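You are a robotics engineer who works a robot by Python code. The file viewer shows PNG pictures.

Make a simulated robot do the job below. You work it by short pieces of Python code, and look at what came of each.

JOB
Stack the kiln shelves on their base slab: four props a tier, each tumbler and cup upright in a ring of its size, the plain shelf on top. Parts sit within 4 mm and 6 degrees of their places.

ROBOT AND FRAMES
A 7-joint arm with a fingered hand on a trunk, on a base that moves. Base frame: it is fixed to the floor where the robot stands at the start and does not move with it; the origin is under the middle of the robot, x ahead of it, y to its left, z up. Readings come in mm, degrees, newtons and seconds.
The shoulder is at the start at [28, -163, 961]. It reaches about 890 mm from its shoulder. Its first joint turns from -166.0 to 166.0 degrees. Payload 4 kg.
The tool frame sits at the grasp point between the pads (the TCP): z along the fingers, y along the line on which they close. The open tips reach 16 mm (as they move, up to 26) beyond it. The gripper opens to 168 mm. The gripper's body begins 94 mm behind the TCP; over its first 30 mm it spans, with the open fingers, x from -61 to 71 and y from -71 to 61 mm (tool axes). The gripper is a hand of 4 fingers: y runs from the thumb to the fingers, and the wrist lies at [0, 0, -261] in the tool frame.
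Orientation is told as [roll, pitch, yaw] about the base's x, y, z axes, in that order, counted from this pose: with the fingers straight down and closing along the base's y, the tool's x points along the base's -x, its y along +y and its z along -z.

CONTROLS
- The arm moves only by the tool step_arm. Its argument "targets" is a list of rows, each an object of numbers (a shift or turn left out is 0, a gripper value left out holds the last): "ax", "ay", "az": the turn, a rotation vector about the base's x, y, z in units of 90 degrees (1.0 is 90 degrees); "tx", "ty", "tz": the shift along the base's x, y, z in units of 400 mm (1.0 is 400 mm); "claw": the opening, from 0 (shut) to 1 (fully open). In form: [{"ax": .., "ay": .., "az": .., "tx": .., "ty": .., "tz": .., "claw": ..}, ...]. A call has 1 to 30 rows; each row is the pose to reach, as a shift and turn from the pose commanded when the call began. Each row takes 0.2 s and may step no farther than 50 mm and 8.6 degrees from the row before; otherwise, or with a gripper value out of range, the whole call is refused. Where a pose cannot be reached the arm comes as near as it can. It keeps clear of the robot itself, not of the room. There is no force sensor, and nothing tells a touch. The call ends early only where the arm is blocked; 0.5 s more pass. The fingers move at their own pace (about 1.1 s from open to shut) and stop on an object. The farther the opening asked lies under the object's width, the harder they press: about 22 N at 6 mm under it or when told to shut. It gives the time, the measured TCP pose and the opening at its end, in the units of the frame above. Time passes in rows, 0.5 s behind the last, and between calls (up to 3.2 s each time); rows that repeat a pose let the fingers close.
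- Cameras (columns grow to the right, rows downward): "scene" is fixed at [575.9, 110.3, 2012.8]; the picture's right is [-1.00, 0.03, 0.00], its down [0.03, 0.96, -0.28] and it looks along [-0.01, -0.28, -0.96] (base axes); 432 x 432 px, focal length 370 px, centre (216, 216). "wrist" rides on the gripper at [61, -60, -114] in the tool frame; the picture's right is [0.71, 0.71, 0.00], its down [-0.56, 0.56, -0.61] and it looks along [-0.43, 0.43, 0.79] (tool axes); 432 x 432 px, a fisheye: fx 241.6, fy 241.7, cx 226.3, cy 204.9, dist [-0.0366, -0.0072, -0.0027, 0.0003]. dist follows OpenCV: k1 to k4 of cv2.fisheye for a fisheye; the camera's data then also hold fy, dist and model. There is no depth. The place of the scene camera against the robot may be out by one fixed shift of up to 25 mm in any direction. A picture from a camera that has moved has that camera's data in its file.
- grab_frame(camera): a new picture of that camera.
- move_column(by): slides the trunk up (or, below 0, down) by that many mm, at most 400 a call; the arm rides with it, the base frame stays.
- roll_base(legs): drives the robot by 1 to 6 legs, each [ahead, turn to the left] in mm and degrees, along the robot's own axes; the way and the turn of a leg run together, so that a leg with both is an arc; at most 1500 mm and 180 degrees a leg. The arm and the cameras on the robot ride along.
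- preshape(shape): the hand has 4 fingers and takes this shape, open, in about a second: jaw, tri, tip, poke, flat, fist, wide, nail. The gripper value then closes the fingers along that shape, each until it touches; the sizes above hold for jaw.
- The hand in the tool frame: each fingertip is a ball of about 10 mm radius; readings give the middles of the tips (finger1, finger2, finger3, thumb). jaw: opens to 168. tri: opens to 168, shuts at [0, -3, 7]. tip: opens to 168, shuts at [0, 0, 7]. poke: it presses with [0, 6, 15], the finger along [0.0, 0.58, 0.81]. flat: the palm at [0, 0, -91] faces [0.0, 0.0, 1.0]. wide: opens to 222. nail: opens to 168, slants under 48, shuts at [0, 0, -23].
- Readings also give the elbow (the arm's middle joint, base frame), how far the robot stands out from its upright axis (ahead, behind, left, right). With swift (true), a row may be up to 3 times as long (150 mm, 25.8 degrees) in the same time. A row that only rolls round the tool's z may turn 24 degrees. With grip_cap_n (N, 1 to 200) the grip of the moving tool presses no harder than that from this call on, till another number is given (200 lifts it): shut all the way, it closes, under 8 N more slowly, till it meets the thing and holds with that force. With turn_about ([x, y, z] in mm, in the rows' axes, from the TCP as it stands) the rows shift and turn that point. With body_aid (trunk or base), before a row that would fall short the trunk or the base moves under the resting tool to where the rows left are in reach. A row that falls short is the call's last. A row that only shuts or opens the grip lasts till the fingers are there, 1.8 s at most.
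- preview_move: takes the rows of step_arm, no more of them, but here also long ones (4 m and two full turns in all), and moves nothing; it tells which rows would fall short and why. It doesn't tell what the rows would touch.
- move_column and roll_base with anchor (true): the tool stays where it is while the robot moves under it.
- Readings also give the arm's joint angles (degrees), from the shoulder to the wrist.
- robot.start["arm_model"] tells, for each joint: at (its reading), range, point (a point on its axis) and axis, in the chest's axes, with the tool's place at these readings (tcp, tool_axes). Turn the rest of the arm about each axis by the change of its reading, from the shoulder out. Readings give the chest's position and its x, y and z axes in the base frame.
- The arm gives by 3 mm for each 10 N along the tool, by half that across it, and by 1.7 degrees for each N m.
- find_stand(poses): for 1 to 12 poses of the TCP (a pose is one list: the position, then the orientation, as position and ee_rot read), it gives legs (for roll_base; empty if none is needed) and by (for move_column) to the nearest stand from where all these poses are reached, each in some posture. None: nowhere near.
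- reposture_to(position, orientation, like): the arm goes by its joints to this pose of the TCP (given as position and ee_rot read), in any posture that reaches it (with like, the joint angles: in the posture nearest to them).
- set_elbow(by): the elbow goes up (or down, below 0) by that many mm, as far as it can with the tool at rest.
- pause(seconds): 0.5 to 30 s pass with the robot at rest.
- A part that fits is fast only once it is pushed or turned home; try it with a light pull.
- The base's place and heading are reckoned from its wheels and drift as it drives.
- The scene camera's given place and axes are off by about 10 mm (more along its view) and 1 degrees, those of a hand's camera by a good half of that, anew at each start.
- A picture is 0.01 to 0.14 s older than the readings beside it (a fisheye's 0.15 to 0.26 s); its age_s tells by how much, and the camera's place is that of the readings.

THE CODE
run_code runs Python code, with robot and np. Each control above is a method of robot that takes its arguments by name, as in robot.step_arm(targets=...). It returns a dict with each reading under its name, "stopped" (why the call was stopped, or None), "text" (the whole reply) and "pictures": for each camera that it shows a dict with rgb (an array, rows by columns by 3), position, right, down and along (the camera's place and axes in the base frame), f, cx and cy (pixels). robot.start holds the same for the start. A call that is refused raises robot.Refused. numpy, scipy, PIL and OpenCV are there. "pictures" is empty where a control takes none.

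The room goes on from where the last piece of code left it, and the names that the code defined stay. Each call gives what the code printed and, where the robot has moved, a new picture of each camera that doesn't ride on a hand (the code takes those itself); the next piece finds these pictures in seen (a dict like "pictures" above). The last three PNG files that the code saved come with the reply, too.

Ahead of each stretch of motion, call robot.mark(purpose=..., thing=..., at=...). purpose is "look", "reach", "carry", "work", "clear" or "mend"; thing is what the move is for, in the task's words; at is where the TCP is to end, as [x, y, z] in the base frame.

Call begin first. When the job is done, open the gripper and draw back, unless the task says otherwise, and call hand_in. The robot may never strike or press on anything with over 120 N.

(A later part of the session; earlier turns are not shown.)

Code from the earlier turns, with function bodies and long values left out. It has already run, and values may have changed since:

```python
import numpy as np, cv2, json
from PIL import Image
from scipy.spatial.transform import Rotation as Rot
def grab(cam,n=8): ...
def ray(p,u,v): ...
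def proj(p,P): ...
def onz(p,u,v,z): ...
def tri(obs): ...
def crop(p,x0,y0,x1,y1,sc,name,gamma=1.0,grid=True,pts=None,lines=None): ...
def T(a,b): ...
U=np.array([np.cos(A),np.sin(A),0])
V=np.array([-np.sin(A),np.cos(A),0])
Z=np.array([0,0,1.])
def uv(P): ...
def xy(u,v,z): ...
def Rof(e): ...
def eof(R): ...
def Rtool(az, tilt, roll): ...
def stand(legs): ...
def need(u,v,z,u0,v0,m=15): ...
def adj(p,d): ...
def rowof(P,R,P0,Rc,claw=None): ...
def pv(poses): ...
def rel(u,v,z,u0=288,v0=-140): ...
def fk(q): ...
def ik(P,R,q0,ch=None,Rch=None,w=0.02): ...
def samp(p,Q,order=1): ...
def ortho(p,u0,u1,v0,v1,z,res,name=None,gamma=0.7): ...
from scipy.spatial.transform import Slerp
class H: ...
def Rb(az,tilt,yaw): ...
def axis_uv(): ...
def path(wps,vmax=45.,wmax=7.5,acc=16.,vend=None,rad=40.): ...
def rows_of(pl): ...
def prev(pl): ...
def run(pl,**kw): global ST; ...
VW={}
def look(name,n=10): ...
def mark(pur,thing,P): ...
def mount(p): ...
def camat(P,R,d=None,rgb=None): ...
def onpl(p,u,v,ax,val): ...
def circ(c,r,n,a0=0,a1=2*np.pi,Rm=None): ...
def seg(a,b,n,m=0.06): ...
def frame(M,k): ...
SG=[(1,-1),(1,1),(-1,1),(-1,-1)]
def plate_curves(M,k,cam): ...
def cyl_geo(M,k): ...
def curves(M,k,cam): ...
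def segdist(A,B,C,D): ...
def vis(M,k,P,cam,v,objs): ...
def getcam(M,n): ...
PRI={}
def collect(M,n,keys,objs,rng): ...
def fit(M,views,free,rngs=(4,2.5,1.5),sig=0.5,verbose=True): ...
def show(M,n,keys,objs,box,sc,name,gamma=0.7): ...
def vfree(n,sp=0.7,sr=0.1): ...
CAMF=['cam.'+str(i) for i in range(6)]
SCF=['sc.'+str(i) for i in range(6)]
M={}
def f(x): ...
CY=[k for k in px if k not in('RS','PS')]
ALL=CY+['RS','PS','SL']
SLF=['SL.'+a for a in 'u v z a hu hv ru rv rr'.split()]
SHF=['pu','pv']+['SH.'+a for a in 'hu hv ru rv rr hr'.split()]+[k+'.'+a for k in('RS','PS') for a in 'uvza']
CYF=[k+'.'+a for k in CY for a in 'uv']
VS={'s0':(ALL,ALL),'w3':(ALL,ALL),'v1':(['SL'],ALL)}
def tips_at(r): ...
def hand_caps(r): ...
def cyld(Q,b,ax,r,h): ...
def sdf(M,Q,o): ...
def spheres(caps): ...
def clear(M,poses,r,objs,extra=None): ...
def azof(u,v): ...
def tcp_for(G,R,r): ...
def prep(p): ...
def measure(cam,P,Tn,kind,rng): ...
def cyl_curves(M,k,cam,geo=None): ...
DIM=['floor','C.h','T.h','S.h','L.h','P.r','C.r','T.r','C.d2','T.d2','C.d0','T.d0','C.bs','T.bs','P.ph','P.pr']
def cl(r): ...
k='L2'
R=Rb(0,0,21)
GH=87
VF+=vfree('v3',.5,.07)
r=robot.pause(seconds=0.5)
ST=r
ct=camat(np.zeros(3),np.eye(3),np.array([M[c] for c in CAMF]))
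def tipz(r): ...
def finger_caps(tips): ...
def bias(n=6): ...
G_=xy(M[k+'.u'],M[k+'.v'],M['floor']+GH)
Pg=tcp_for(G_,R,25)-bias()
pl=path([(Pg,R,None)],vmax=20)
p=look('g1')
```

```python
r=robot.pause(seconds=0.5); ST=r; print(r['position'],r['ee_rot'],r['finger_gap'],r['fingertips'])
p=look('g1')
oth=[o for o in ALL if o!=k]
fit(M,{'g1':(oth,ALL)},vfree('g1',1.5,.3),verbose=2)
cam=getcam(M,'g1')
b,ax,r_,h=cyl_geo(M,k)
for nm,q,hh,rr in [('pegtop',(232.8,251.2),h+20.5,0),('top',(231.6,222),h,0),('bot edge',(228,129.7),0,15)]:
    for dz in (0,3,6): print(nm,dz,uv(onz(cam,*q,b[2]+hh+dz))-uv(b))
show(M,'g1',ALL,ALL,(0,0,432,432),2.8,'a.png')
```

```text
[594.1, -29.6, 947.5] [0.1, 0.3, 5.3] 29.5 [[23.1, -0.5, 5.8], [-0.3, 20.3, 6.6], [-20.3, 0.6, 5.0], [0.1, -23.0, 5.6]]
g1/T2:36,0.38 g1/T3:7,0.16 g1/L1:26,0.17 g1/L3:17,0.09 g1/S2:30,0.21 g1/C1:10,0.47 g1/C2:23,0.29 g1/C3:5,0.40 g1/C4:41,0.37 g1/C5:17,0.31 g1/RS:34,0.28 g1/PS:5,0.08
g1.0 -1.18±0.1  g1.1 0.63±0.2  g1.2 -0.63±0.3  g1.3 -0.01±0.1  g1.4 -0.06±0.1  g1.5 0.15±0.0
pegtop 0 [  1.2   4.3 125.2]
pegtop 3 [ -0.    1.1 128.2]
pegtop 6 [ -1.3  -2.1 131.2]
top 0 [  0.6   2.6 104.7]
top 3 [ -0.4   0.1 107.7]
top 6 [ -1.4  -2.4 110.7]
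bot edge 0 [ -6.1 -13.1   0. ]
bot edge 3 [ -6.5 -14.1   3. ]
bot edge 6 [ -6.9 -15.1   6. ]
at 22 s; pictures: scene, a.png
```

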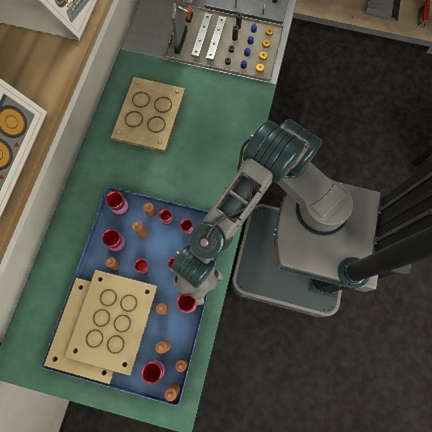

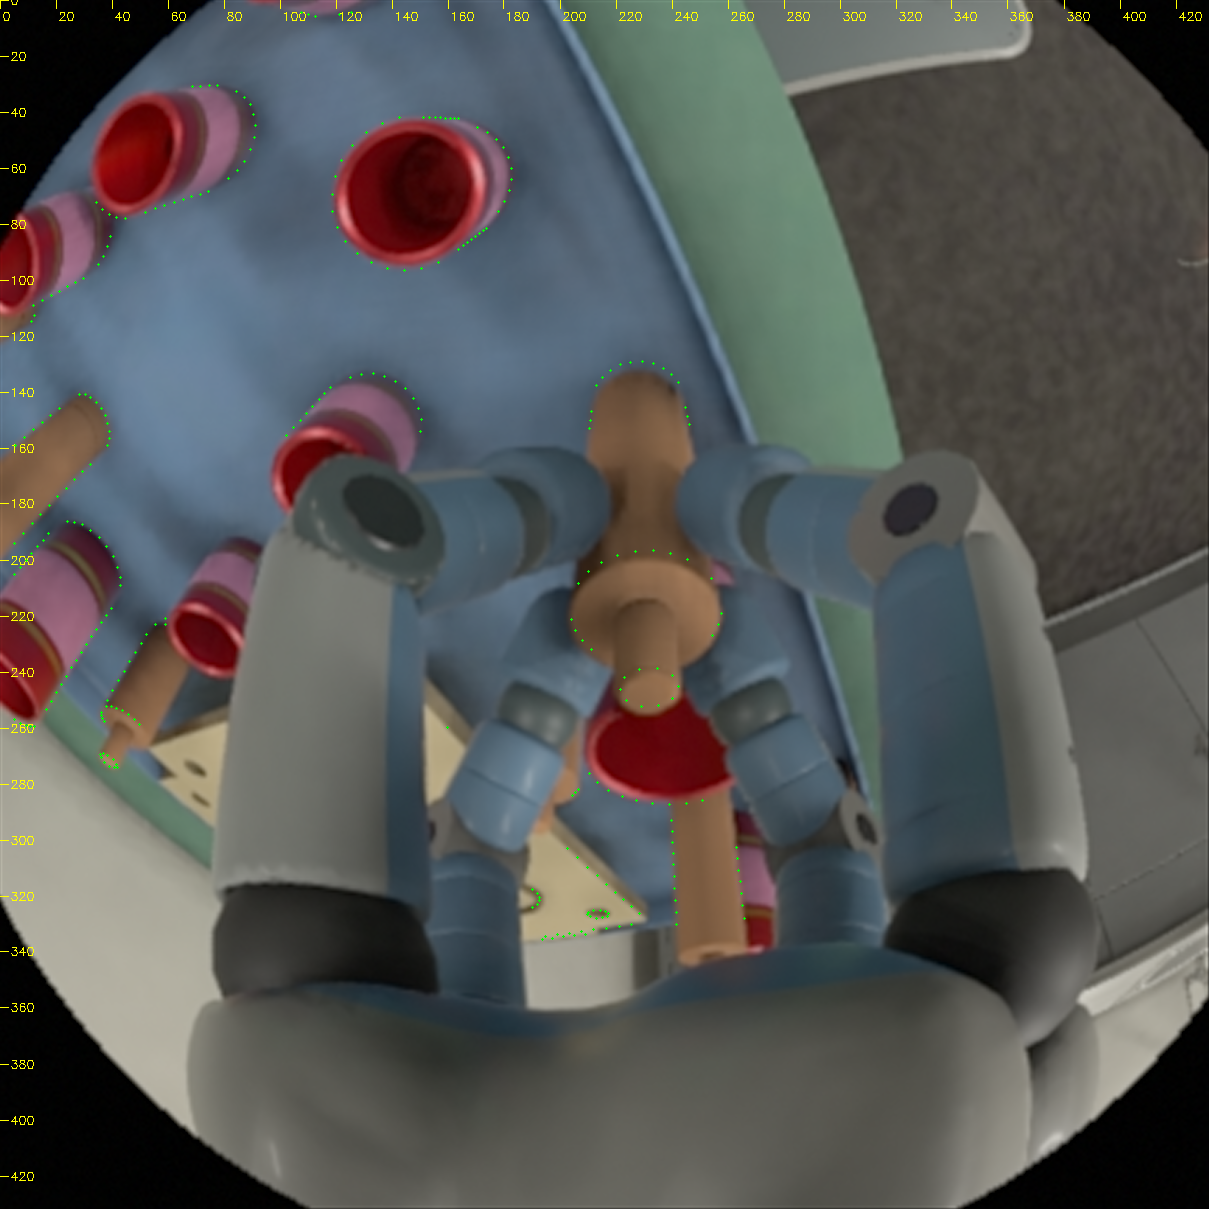

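```python
def cyl_curves(M,k,cam,geo=None):
    b,ax,r,h=cyl_geo(M,k) if geo is None else geo; t=k[0]; kd='e' if t in 'LS' else 'c'
    d=cam['position']-b; d=d-(d@ax)*ax; D=np.linalg.norm(d); e1=d/D; e2=np.cross(ax,e1); Rm=np.stack([e1,e2,ax],1)
    sc_=cam.get('model')!='fisheye'
    if kd=='c': r=r+(M.get(t+'.bs',0) if sc_ else 0)
    def sil(r,z0,z1,n,w):
        a=np.arccos(min(r/D,0.999))
        return [seg(b+r*(np.cos(a)*e1+sg*np.sin(a)*e2)+z0*ax,b+r*(np.cos(a)*e1+sg*np.sin(a)*e2)+z1*ax,n,0.08)+(kd,w) for sg in(-1,1)]
    out=sil(r,0,h,18 if t in 'LT' else 10,1. if kd=='e' else .6)
    a=np.arccos(min(r/D,0.999))
    out.append(circ(b,r if t in 'LS' else r+M[t+'.d0'],12,-a*.85,a*.85,Rm)+(kd,0.7 if kd=='e' else .3))
    if t in 'LS':
        out.append(circ(b+h*ax,r,12,-a*.9,a*.9,Rm)+('e',0.7))
        out.append(circ(b+h*ax,r,5,a*1.1,np.radians(140),Rm)+('e',0.7)); out.append(circ(b+h*ax,r,5,-np.radians(140),-a*1.1,Rm)+('e',0.7))
        out.append(circ(b+(h+M['P.ph'])*ax,M['P.pr'],10,0,2*np.pi,Rm)+('e',0.01 if sc_ else 0.6))
        out+=sil(M['P.pr2'],h,h+M['P.ph']*.8,4,0.01 if sc_ else 0.5)
    else: out.append(circ(b+h*ax,r+M[t+'.d2'],20,a*1.1,2*np.pi-a*1.1,Rm)+('c',0.6))
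    return out
M['P.pr2']=5.5; DIM+=['P.pr2']
def vpose(M,n):
    p=VW[n]; d=np.array([M.get(n+'.%d'%i,0.) for i in range(6)]); return p['P']+d[:3],Rot.from_rotvec(np.radians(d[3:])).as_matrix()@p['R']
def set_world(M,k,b,ax):
    q=uv(b); M[k+'.u'],M[k+'.v'],M[k+'.z']=map(float,q); M[k+'.tu']=float(np.degrees(ax@U/ax[2])); M[k+'.tv']=float(np.degrees(ax@V/ax[2]))
def inhand(k,n,held=None,rngs=(4,2.5,1.5,1.2),sz=1.5):
    """fit part k in view n (copy of the model); returns bottom centre and axis in the tool frame"""
    prep(VW[n]); M2=dict(M); P,R=vpose(M,n)
    if held is not None: set_world(M2,k,P+R@held[0],R@held[1])
    else: set_world(M2,k,*cyl_geo(M,k)[:2])
    old=dict(PRI); fr=[k+'.'+a for a in('u','v','z','tu','tv')]
    for f_,s_ in zip(fr,(5,5,sz,3,3)): PRI[f_]=(M2[f_],s_)
    fit(M2,{n:([k],[])},fr,rngs=rngs); PRI.clear(); PRI.update(old)
    b,ax,_,h=cyl_geo(M2,k); inhand.M=M2
    hb,ha=R.T@(b-P),R.T@ax; print(' in tool: bottom',hb,'tilt',np.round(np.degrees(ha[:2]),2).tolist(),'at tips',hb+ha*(6-hb[2])/ha[2])
    return hb,ha
fit(M,VS,CAMF+SCF+SLF+SHF+CYF+DIM+VF,rngs=(1.5,1.2),verbose=False); print([round(M[c],2) for c in CAMF],[(d,round(M[d],2)) for d in DIM])
fit(M,{'g1':(oth,ALL)},vfree('g1',.7,.1),verbose=2)
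held=inhand(k,'g1',sz=3); print(M['L2.u'],M['L2.v'],M['floor'])
show(inhand.M,'g1',[k],[],(170,110,290,270),7,'a.png')
```

```text
[0.65, -3.51, -0.81, 0.22, -0.0, 0.71] [('floor', 854.78), ('C.h', 45.98), ('T.h', 89.56), ('S.h', 58.92), ('L.h', 104.82), ('P.r', 15.19), ('C.r', 19.81), ('T.r', 26.84), ('C.d2', 0.37), ('T.d2', -0.22), ('C.d0', -1.79), ('T.d0', -1.92), ('C.bs', 1.06), ('T.bs', 1.78), ('P.ph', 20.55), ('P.pr', 5.14), ('P.pr2', 6.05)]
g1/T2:45,0.36 g1/T3:9,0.33 g1/L1:33,0.15 g1/L3:21,0.11 g1/S2:43,0.15 g1/S3:5,0.26 g1/C1:12,0.24 g1/C2:28,0.32 g1/C3:6,0.42 g1/C4:52,0.38 g1/C5:19,0.32 g1/RS:33,0.30 g1/PS:5,0.13
g1.0 -1.08±0.1  g1.1 0.67±0.2  g1.2 -0.53±0.3  g1.3 -0.01±0.1  g1.4 -0.01±0.1  g1.5 0.14±0.0
g1/L2:54,0.11
L2.u 580.51±0.2  L2.v 133.49±0.3  L2.z 854.90±0.6  L2.tu -0.09±0.1  L2.tv -0.48±0.2
 in tool: bottom [-2.2  1.9 92.4] tilt [0.52, -0.32] at tips [-1.4  1.4  6. ]
579.216788796813 130.68177728910734 854.7822555848776
at 22 s; pictures: a.png
```

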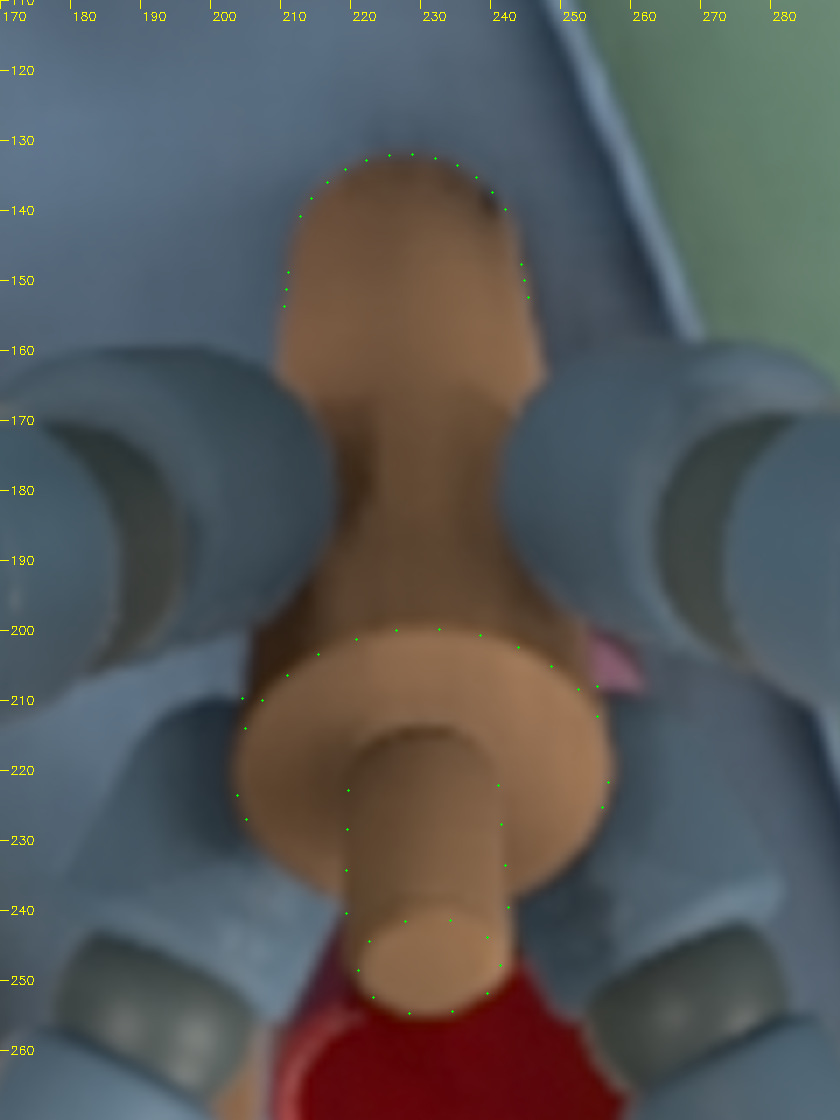

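```python
def held_caps(k,held):
    _,_,r,h=cyl_geo(M,k); b,a=held; e1=np.cross(a,[1,0,0]); e1/=np.linalg.norm(e1); e2=np.cross(a,e1)
    return [(b+(r-2)*(np.cos(t)*e1+np.sin(t)*e2)+2*a,b+(r-2)*(np.cos(t)*e1+np.sin(t)*e2)+(h-2)*a,2.) for t in np.arange(8)*np.pi/4]
def dense(pl,n=3):
    out=[]; pr=(H.P,H.R,H.claw)
    for p in pl:
        sl=Slerp([0,1],Rot.from_matrix(np.array([pr[1],p[1]])))
        for t in (np.arange(n)+1)/n: out.append((pr[0]+(p[0]-pr[0])*t,sl(t).as_matrix(),pr[2]+(p[2]-pr[2])*t))
        pr=p
    return out
def spot(pl_,a,b,z=0.):
    c,Rm=frame(M,pl_); return c+Rm@[a,b,z]
def upright(R,held):
    a=R@held[1]; w=np.cross(a,Z); return Rot.from_rotvec(w/max(np.linalg.norm(w),1e-9)*np.arccos(np.clip(a@Z,-1,1))).as_matrix()@R
G1=dict(tips=np.array(ST['fingertips']),held=held)
tgt=spot('SL',-M['pu'],-M['pv']); Rp=Rb(0,0,-68)
Ph=tgt+20*Z-Rp@held[0]
pl=path([(H.P+Z*85,H.R,None),(Ph+Z*50+xy(-20,50,0),Rp,None),(Ph,Rp,None,25)])
print(len(pl),uv(tgt),prev(pl),clear(M,dense(pl)[2:],22,oth,held_caps(k,held)))
mark('carry','tall prop',Ph-20*Z); run(pl); print(ST['fingertips'])
p=look('h1'); prep(p)
PLACED=[]; TRAY=[o for o in CY if o!=k]
M2=dict(M); set_world(M2,k,p['P']+p['R']@held[0],p['R']@held[1])
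show(M2,'h1',['SL',k],[k],(0,0,432,432),2.8,'a.png')
```

```text
21 [ 821.3 -503.6  868.9] every row is in reach (14.4, 'T3')
t 26.4 uv [ 819.7 -501.6  982.2] err [0.9 0.6 1. ] [0.11, -0.09, 0.1] gap 28.8 q [55.5, -33.2, 45.6, 54.8, -0.7, 79.5, -45.2] trunk 2.0  {"joints allow a turn about the tool's z of": [220.0, -180.0]}
[[23.1, -0.5, 5.8], [-0.3, 20.3, 6.6], [-19.9, -0.1, 5.4], [0.1, -23.0, 5.6]]
at 26 s; pictures: scene, a.png
```

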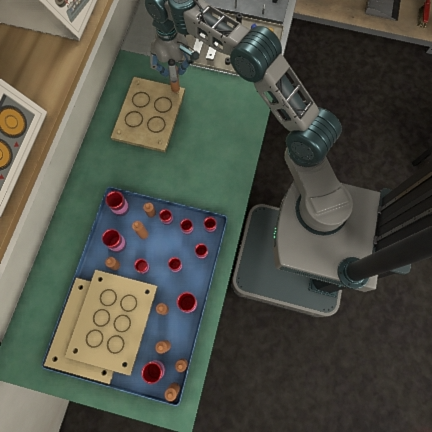

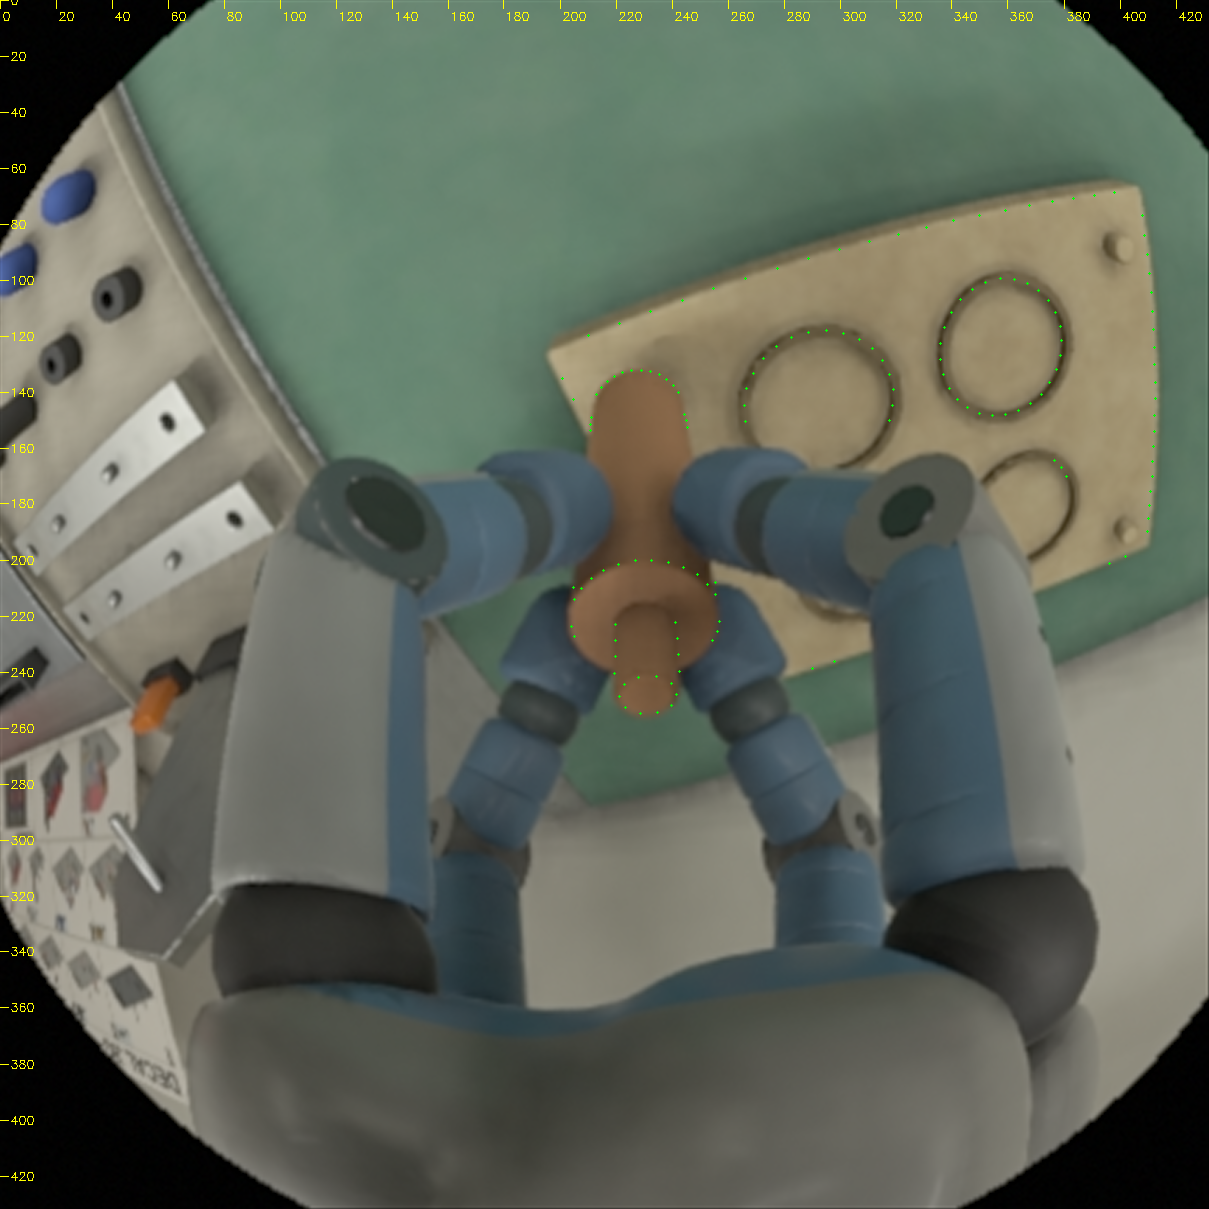

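```python
_vis=vis
def vis(M,k,P,cam,v,objs):
    ok=_vis(M,k,P,cam,v,objs)
    if 'held' in v and v['held'][0]!=k:
        kk,(b,a)=v['held']; _,_,r,h=cyl_geo(M,kk); A_=v['P']+v['R']@(b+a*r*.5); B_=v['P']+v['R']@(b+a*h)
        ok&=segdist(P,cam['position']+0*P,A_,B_)>r+4
    return ok
VW['h1']['held']=(k,held); VW['g1']['held']=(k,held)
VS['h1']=(['SL'],[]); VS['g1']=(oth,oth); VF+=vfree('h1',.5,.07)+vfree('g1',.5,.07)
fit(M,VS,CAMF+SCF+SLF+SHF+CYF+DIM+VF,rngs=(2.5,1.5,1.2),verbose=False); print([round(M[c],2) for c in CAMF],[(d,round(M[d],2)) for d in SLF+['pu','pv','floor']])
print([(n,np.round([M[n+'.%d'%i] for i in range(6)],2).tolist()) for n in VS if n!='s0'])
ims=[]
for n,abs_ in (('h1',[(-1,1),(1,1)]),('v1',SG)):
    cam=getcam(M,n)
    for a,b in abs_:
        c=spot('SL',a*M['pu'],b*M['pv']); q=proj(cam,c)
        ims.append(crop(VW[n],q[0]-12,q[1]-12,q[0]+12,q[1]+12,16,None,1.0,False,pts=np.r_[proj(cam,circ(c,6,16)[0]),proj(cam,circ(c+9*Z,5.1,16)[0])])[:383,:383])
Image.fromarray(np.vstack([np.hstack(ims[:3]),np.hstack(ims[3:])])).save('a.png')
held=inhand(k,'h1',held,rngs=(1.5,1.2))
crop(VW['h1'],250,55,420,200,7,'b.png',1.0)
```

```text
[1.82, -2.62, -0.38, 0.19, -0.1, 0.65] [('SL.u', 895.28), ('SL.v', -401.85), ('SL.z', 869.98), ('SL.a', -1.24), ('SL.hu', 95.97), ('SL.hv', 125.84), ('SL.ru', 40.51), ('SL.rv', 40.4), ('SL.rr', 29.54), ('pu', 72.8), ('pv', 102.69), ('floor', 855.17)]
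[('w3', [0.14, 0.04, 0.12, -0.04, -0.01, 0.09]), ('v1', [-0.6, -0.03, 0.0, -0.02, 0.04, 0.03]), ('v2', [0.74, -0.27, 0.48, 0.08, 0.06, -0.31]), ('v3', [-0.1, -0.3, 0.03, 0.02, -0.02, 0.13]), ('h1', [0.4, 0.1, -0.35, -0.02, 0.01, -0.03]), ('g1', [-0.56, 0.46, -0.26, -0.0, 0.01, 0.08])]
h1/L2:55,0.18
L2.u 823.58±0.3  L2.v -501.86±0.2  L2.z 890.09±0.6  L2.tu -0.22±0.2  L2.tv -0.18±0.1
 in tool: bottom [-0.9  2.4 92.4] tilt [0.01, -0.17] at tips [-0.9  2.2  6. ]
at 26 s; pictures: a.png, b.png
```

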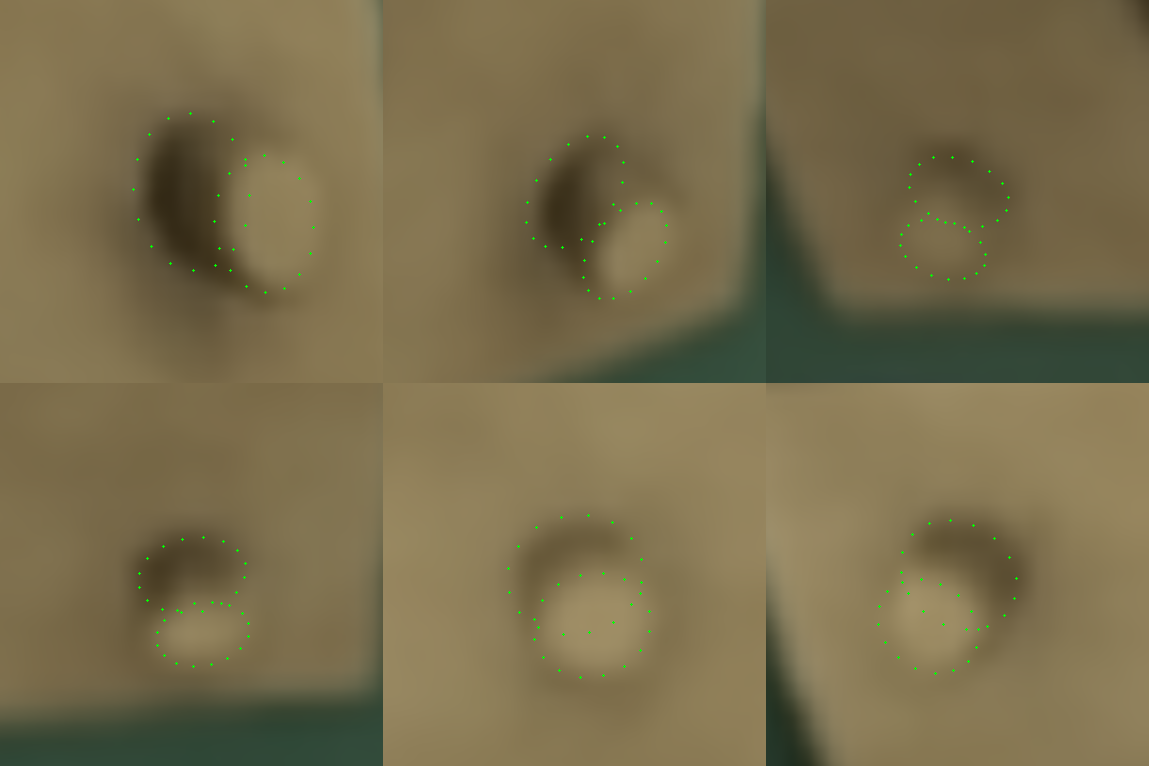

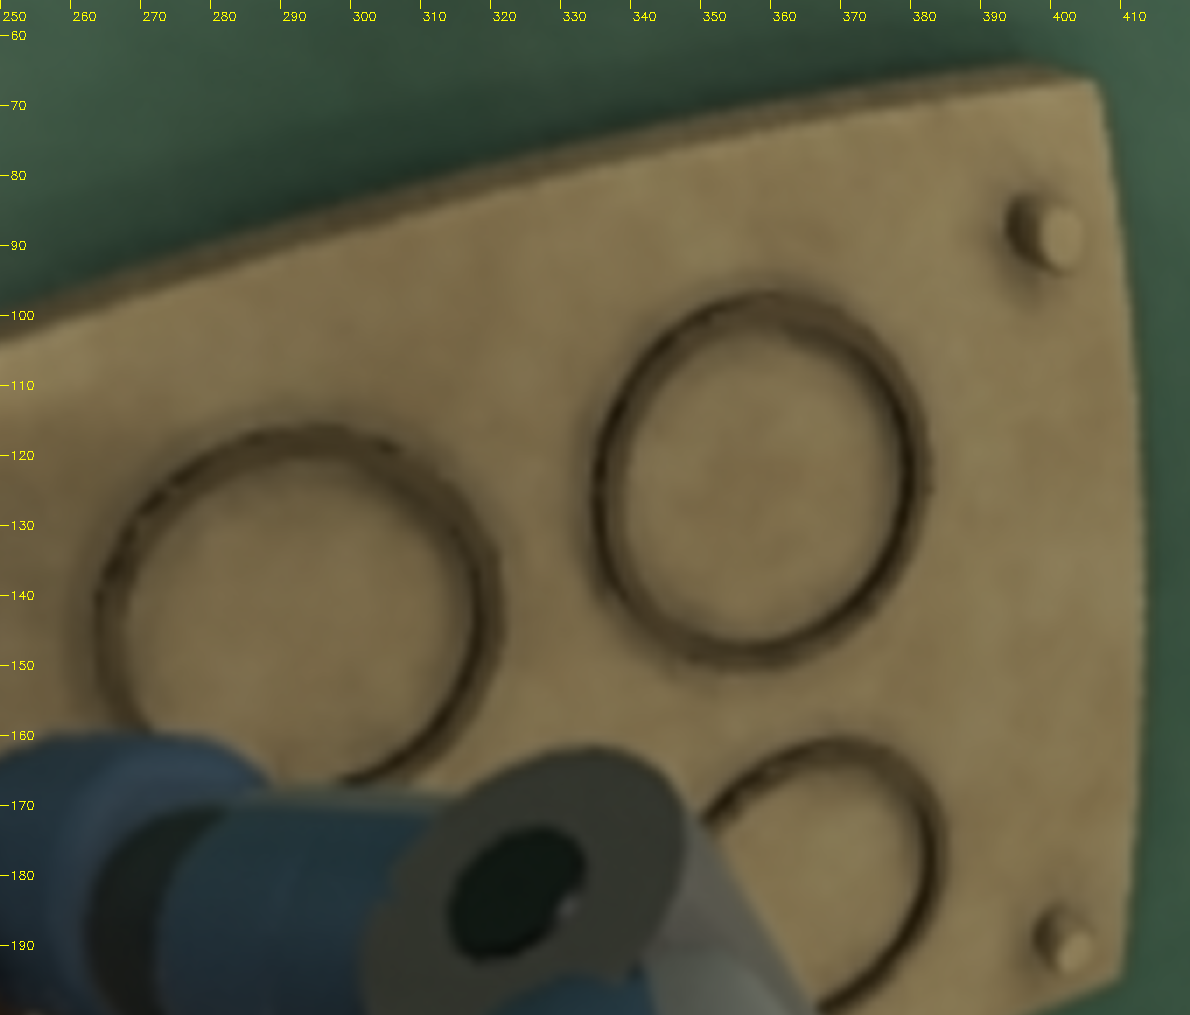

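```python
def hover_fit(k,n,held,keys,occ,sz=1.):
    VW[n]['held']=(k,held); prep(VW[n]); fit(M,{n:(keys,occ)},vfree(n,1.5,.12),rngs=(3,2,1.3),verbose=2)
    held=inhand(k,n,held,rngs=(2.5,1.5,1.2),sz=sz); VW[n]['held']=(k,held); P,R=vpose(M,n)
    return held,P+R@held[0],R@held[1]
tgt=spot('SL',-M['pu'],-M['pv']); P,R=vpose(M,'h1'); b=P+R@held[0]; d=tgt-b; print(uv(d))
Pd=H.P+d
pl=path([(Pd+Z*11,H.R,None,8),(Pd-Z*0.3,H.R,None,4)],acc=8,rad=2); print(len(pl))
run(pl); print(ST['fingertips'])
p=look('d1'); h2,b,ax=hover_fit(k,'d1',held,['SL'],[],sz=3); print('foot-target',uv(b-tgt),uv(ax)*57)
show(inhand.M,'d1',['SL',k],[k],(150,70,350,270),6,'a.png')
```

```text
[ -3.3  -1.1 -20.1]
5
t 27.9 uv [ 817.5 -503.   962.7] err [2.  0.3 1.9] [-0.09, -0.11, 0.1] gap 28.8 q [56.8, -34.6, 46.1, 57.7, -0.5, 76.0, -45.4] trunk 2.0  {"joints allow a turn about the tool's z of": [220.0, -190.0]}
[[23.1, -0.5, 5.8], [-0.3, 20.3, 6.6], [-19.9, -0.1, 5.4], [0.1, -23.0, 5.6]]
d1/SL:96,0.21
d1.0 0.19±0.3  d1.1 -0.68±0.3  d1.2 0.53±0.5  d1.3 -0.01±0.1  d1.4 -0.01±0.1  d1.5 -0.04±0.1
d1/L2:55,0.19
L2.u 820.85±0.3  L2.v -503.82±0.2  L2.z 871.22±0.7  L2.tu -0.05±0.2  L2.tv -0.13±0.1
 in tool: bottom [-0.6  2.2 92.3] tilt [-0.19, 0.05] at tips [-0.9  2.3  6. ]
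foot-target [ 0.6 -0.9  1.2] [-0.  -0.1 57. ]
at 28 s; pictures: scene, a.png
```

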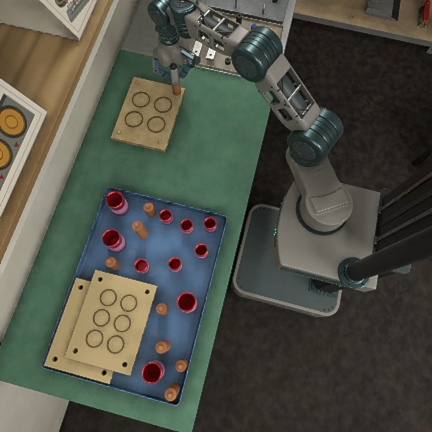

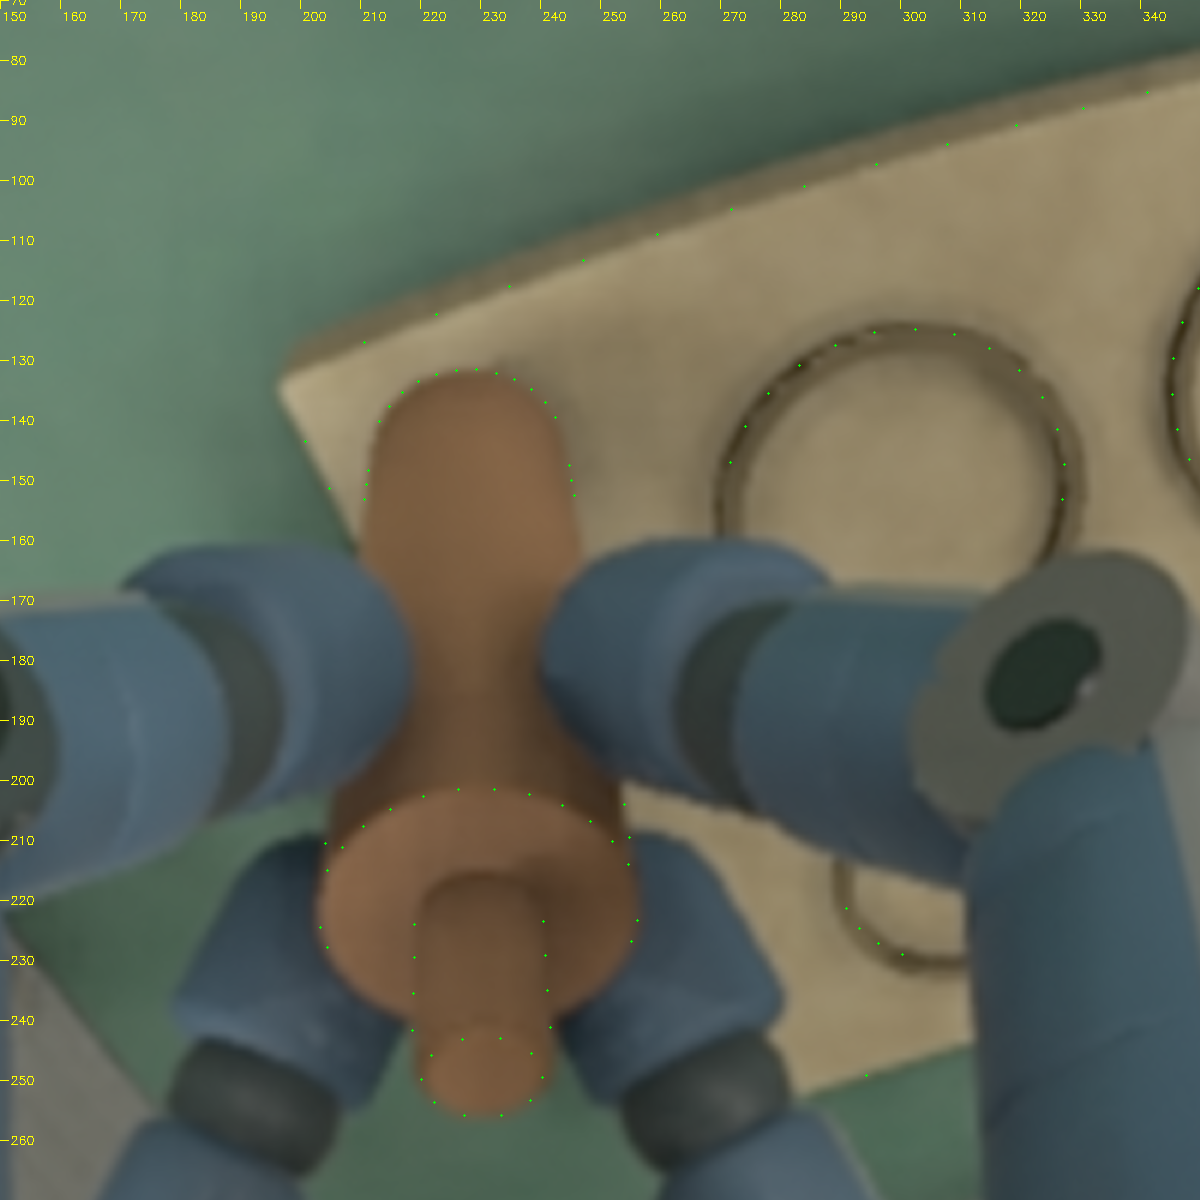

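```python
run([(H.P-Z*2.5,H.R,0.)]); print(ST['fingertips'])
p=look('d2'); h2,b,ax=hover_fit(k,'d2',h2,['SL'],[],sz=3); print('foot-target',uv(b-tgt),uv(ax)*57)
```

```text
t 28.6 uv [ 817.8 -502.9  962.4] err [2.3 0.4 4.1] [-0.08, -0.21, 0.1] gap 28.8 q [56.7, -34.6, 46.2, 57.7, -0.4, 75.9, -45.4] trunk 2.0  {"joints allow a turn about the tool's z of": [220.0, -190.0]}
[[21.7, 0.3, 6.0], [-0.3, 20.3, 6.6], [-19.6, 0.1, 4.5], [0.1, -23.0, 5.6]]
d2/SL:101,0.23
d2.0 0.42±0.3  d2.1 -1.09±0.3  d2.2 0.48±0.5  d2.3 -0.02±0.1  d2.4 -0.03±0.1  d2.5 -0.05±0.1
d2/L2:53,0.18
L2.u 820.88±0.3  L2.v -504.00±0.2  L2.z 871.23±0.7  L2.tu 0.30±0.2  L2.tv -0.15±0.2
 in tool: bottom [-0.3  1.6 92. ] tilt [-0.39, 0.45] at tips [-0.9  2.2  6. ]
foot-target [ 0.6 -1.1  1.2] [ 0.3 -0.2 57. ]
at 29 s; pictures: scene
```

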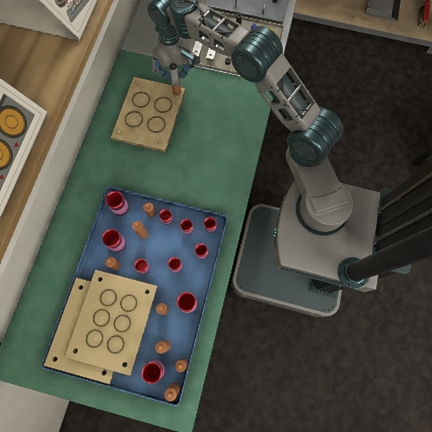

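```python
def place_model(nm,b):
    q=uv(b); M[nm+'.u'],M[nm+'.v'],M[nm+'.z']=map(float,q); PLACED.append(nm)
def world(): return TRAY+PLACED+['SL','RS','PS']
place_model('LNR',[*b[:2],M['SL.z']])
OFF=np.array([-1.0,2.2,6.])   # where a gripped part's axis passes, in the tool frame
def grasp_pose(k,R,gh): return xy(M[k+'.u'],M[k+'.v'],M['floor']+gh)-R@OFF
k='L1'; R=Rb(27,21,27-45); Pg=grasp_pose(k,R,86)
P1=H.P+Z*3
rel_=[(P1,H.R,0.),(P1,H.R,cl(37))]
sv=(H.P,H.claw); H.P,H.claw=P1,cl(37)
pl=path([(P1+Z*62,H.R,None,30),(Pg+Z*95+xy(-15,-40,0),R,None),(Pg+Z*45,R,None,25)])
print(len(pl),clear(M,dense(pl),None,world())); H.P,H.claw=sv
print(prev(rel_+pl))
# reach check for the later placing
Rp=Rb(-23,21,-23-45); Pp=spot('SL',M['pu'],-M['pv'])+Z*(86+20)-Rp@OFF
print(prev([(Pg+Z*60,R,.3),(Pp+Z*20+xy(-40,80,0),Rp,.3),(Pp,Rp,.3),(Pp-Z*20,Rp,.3)]))
mark('clear','tall prop',P1+Z*62); run(rel_)
mark('reach','tall prop',Pg); run(pl)
p=look('v4'); show(M,'v4',world(),world(),(0,0,432,432),2.8,'a.png')
```

```text
18 (5.9, 'LNR')
every row is in reach
every row is in reach
t 29.9 uv [ 815.  -502.1  961.8] err [-0.5  1.2  0.5] [0.0, 0.0, 0.1] gap 56.6 q [56.9, -34.7, 46.0, 58.1, -0.4, 75.8, -45.4] trunk 2.0  {"joints allow a turn about the tool's z of": [220.0, -190.0]}
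t 34.0 uv [787.   18.3 992.1] err [-0.1  0.1  1.1] [-0.02, 0.11, 0.05] gap 53.8 q [47.6, -89.2, 25.3, 90.0, 6.4, 44.0, -37.3] trunk 2.0  {"joints allow a turn about the tool's z of": [210.0, -130.0]}
at 34 s; pictures: scene, a.png
```

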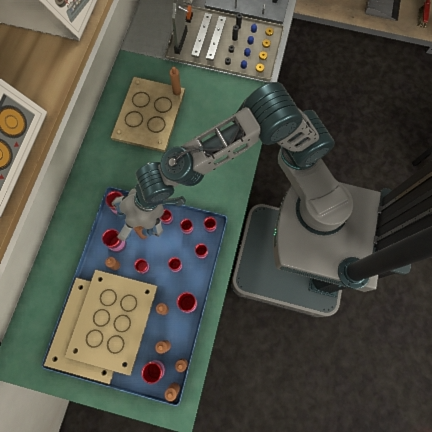

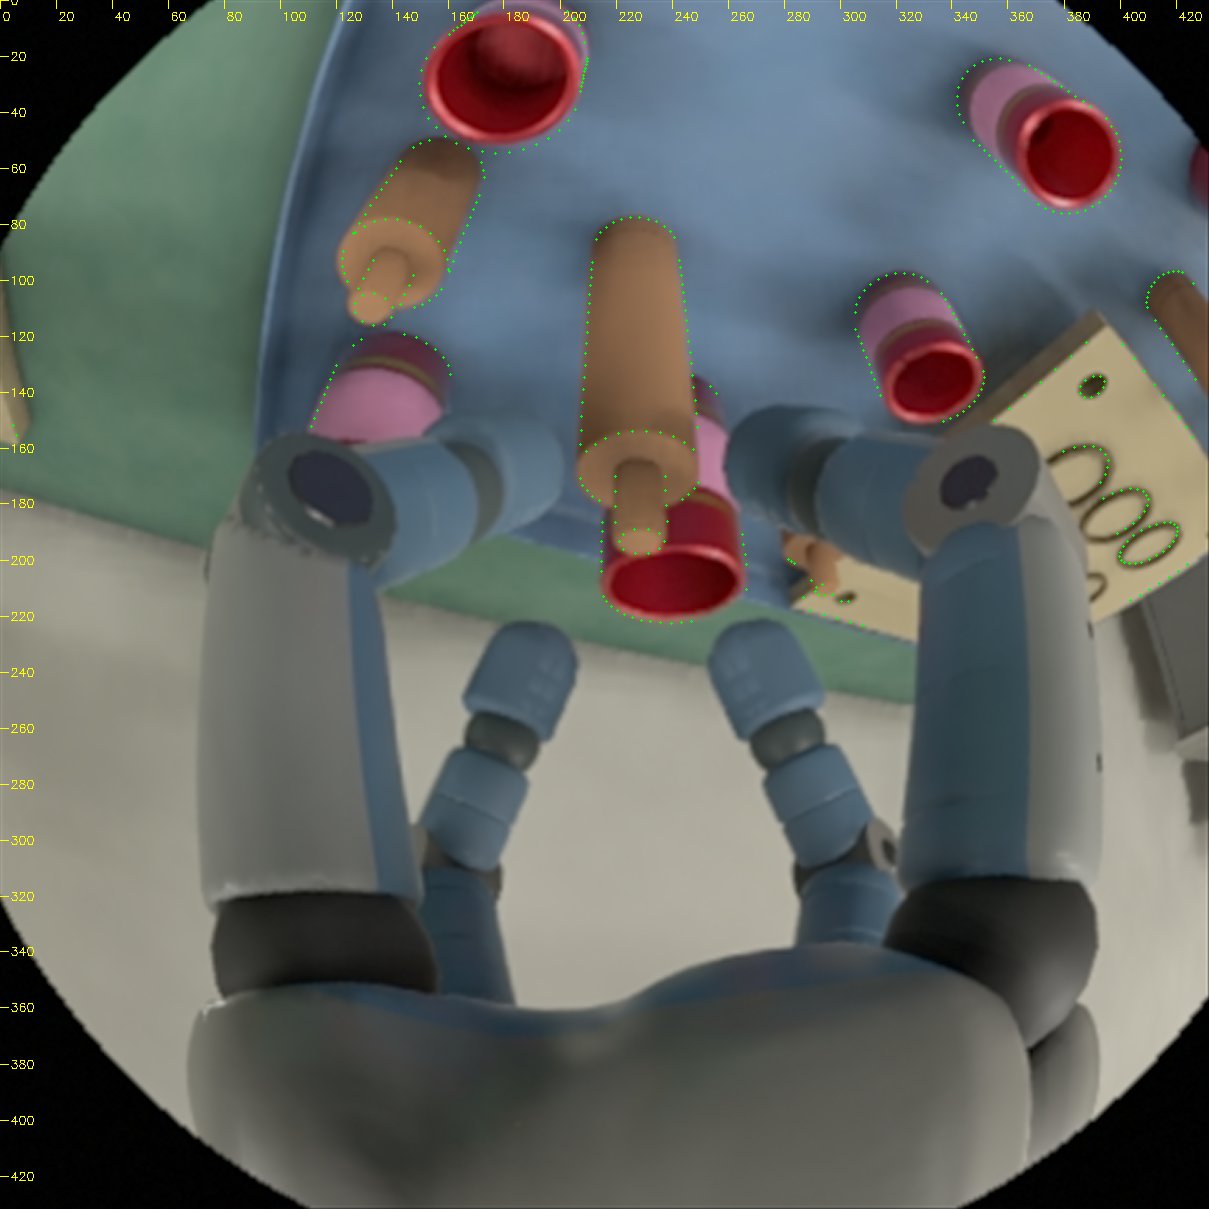

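```python
VS['v4']=(TRAY+['RS','PS'],world()); VF+=vfree('v4',.5,.07)
def gfit(rngs=(2,1.3)):
    fit(M,VS,CAMF+SCF+SLF+SHF+CYF+DIM+VF,rngs=rngs,verbose=False); print('cam',[round(M[c],2) for c in CAMF],[round(fit.sd[c],1) for c in CAMF[:3]],[(d,round(M[d],1)) for d in ['SL.u','SL.v','SL.z','SL.a','floor','RS.z','PS.z','L.h','S.h']])
gfit()
P,Rv=vpose(M,'v4'); print('view-cmd',uv(P-H.P))
Pg=grasp_pose(k,R,86)-(P-H.P)
oth=[o for o in world() if o!=k]
pl=path([(Pg,R,None)],vmax=20); print(len(pl),clear(M,dense(pl),35,oth),clear(M,dense(pl),35,[k]))
run(pl+[(Pg,R,0.),(Pg,R,0.)],grip_cap_n=15); print(ST['fingertips'])
r=robot.pause(seconds=0.5); ST=r; print(ST['fingertips'])
p=look('g2'); prep(p); fit(M,{'g2':(oth,world())},vfree('g2',.7,.1),verbose=2); held=inhand(k,'g2',sz=2); print(M[k+'.u'],M[k+'.v'],M['floor'])
show(inhand.M,'g2',[k],[],(150,60,310,280),5.5,'a.png')
```

```text
cam [2.65, -2.99, 1.8, 0.18, -0.08, 0.62] [np.float64(0.6), np.float64(0.7), np.float64(1.4)] [('SL.u', 894.0), ('SL.v', -401.5), ('SL.z', 868.4), ('SL.a', -1.2), ('floor', 853.7), ('RS.z', 891.7), ('PS.z', 877.8), ('L.h', 104.7), ('S.h', 58.9)]
view-cmd [0.4 0.7 0.8]
4 (17.5, 'S1') (4.3, 'L1')
t 36.6 uv [785.8  17.8 943.7] err [ 0.4  0.8 -0. ] [-0.02, 0.11, 0.05] gap 25.9 q [48.5, -90.1, 29.4, 93.8, 5.7, 36.3, -36.3] trunk 2.0  {"joints allow a turn about the tool's z of": [210.0, -130.0]}
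[[23.0, -0.2, 5.5], [0.5, 23.6, 6.3], [-21.2, 0.2, 7.1], [0.1, -21.0, 5.9]]
[[23.0, -0.2, 5.5], [0.5, 23.6, 6.3], [-21.2, 0.2, 7.1], [0.1, -21.0, 5.9]]
g2/S1:55,0.26 g2/S2:17,0.19 g2/C1:44,0.56 g2/C5:32,0.30 g2/C6:25,0.28 g2/RS:79,0.17
g2.0 0.10±0.1  g2.1 -0.09±0.1  g2.2 -0.78±0.2  g2.3 -0.05±0.0  g2.4 0.06±0.1  g2.5 0.05±0.0
g2/L1:56,0.12
L1.u 790.99±0.3  L1.v 21.73±0.2  L1.z 853.60±0.4  L1.tu -0.79±0.3  L1.tv 0.84±0.2
 in tool: bottom [ 19.5 -17.4  85.9] tilt [-13.41, 14.93] at tips [-0.4  4.8  6. ]
789.2634436726007 20.34675350466615 853.7002743286372
at 37 s; pictures: scene, a.png
```

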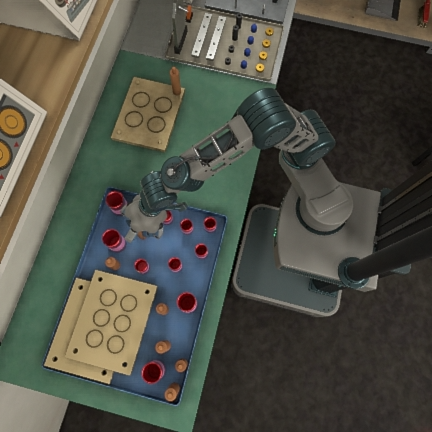

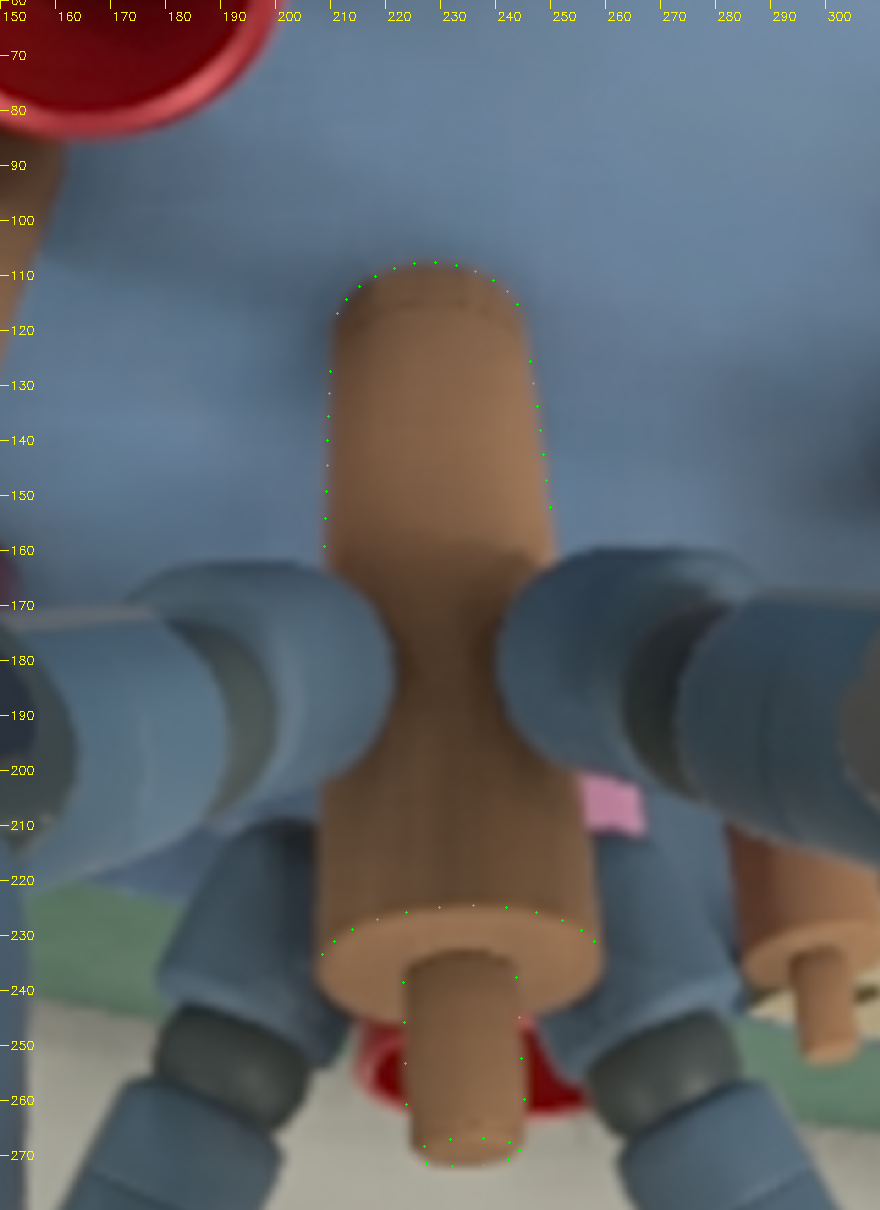

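```python
OFF=np.array([-1.4,3.3,6.]); TRAY.remove(k)
def carry_plan(k,held,tgt,Rp,lift,via,hov=18,over=35,ups=True,vmid=()):
    if ups: Rp=upright(Rp,held)
    Ph=tgt+hov*Z-Rp@held[0]-np.array([.3,.3,.5])
    wp=[(H.P+Z*lift,H.R,None)]+list(vmid)+[(Ph+Z*over+xy(*via,0),Rp,None),(Ph,Rp,None,25)]
    pl=path(wp); _,_,r,h=cyl_geo(M,k)
    print(len(pl),prev(pl),'clear',clear(M,dense(pl)[2:],r+7,[o for o in world() if o!=k],held_caps(k,held)))
    return pl
tgt=spot('SL',M['pu'],-M['pv'])
pl=carry_plan(k,held,tgt,Rb(-23,21,-68),110,(-15,45))
```

```text
19 every row is in reach clear (17.5, 'SL')
at 37 s; pictures: scene
```

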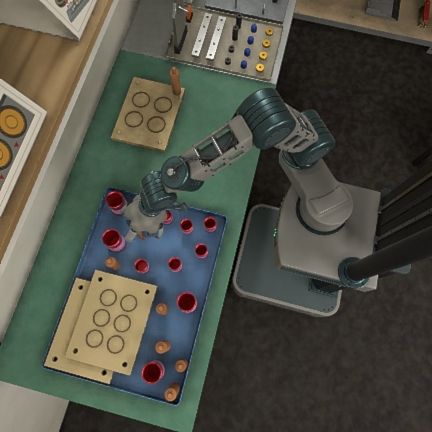

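```python
mark('carry','tall prop',pl[-1][0]-18*Z); run(pl); print(ST['fingertips'])
p=look('h2'); held,b,ax=hover_fit(k,'h2',held,['SL'],PLACED); print('foot-target',uv(b-tgt),uv(ax)*57.3)
show(inhand.M,'h2',['SL',k]+PLACED,[k]+PLACED,(0,0,432,432),2.8,'a.png')
```

```text
t 41.4 uv [ 957.7 -506.   975.2] err [-0.2  0.6 -0.3] [0.25, -0.23, 0.01] gap 26.5 q [45.4, -25.1, 55.7, 41.9, -1.8, 62.0, -41.8] trunk 2.0  {"joints allow a turn about the tool's z of": [210.0, -130.0]}
[[23.0, -0.2, 5.5], [-0.4, 22.5, 6.2], [-20.8, -0.3, 6.2], [0.1, -21.0, 5.9]]
h2/SL:78,0.18
h2.0 2.31±0.3  h2.1 -0.15±0.3  h2.2 -0.35±0.4  h2.3 -0.00±0.1  h2.4 0.01±0.1  h2.5 -0.04±0.1
h2/L1:56,0.17
L1.u 969.24±0.4  L1.v -506.80±0.2  L1.z 885.75±0.4  L1.tu -1.78±0.4  L1.tv 1.13±0.2
 in tool: bottom [ 17.1 -16.3  86.2] tilt [-11.51, 13.96] at tips [0.2 4.3 6. ]
foot-target [ 4.7 -1.3 17.3] [-1.8  1.1 57.3]
at 41 s; pictures: scene, a.png
```

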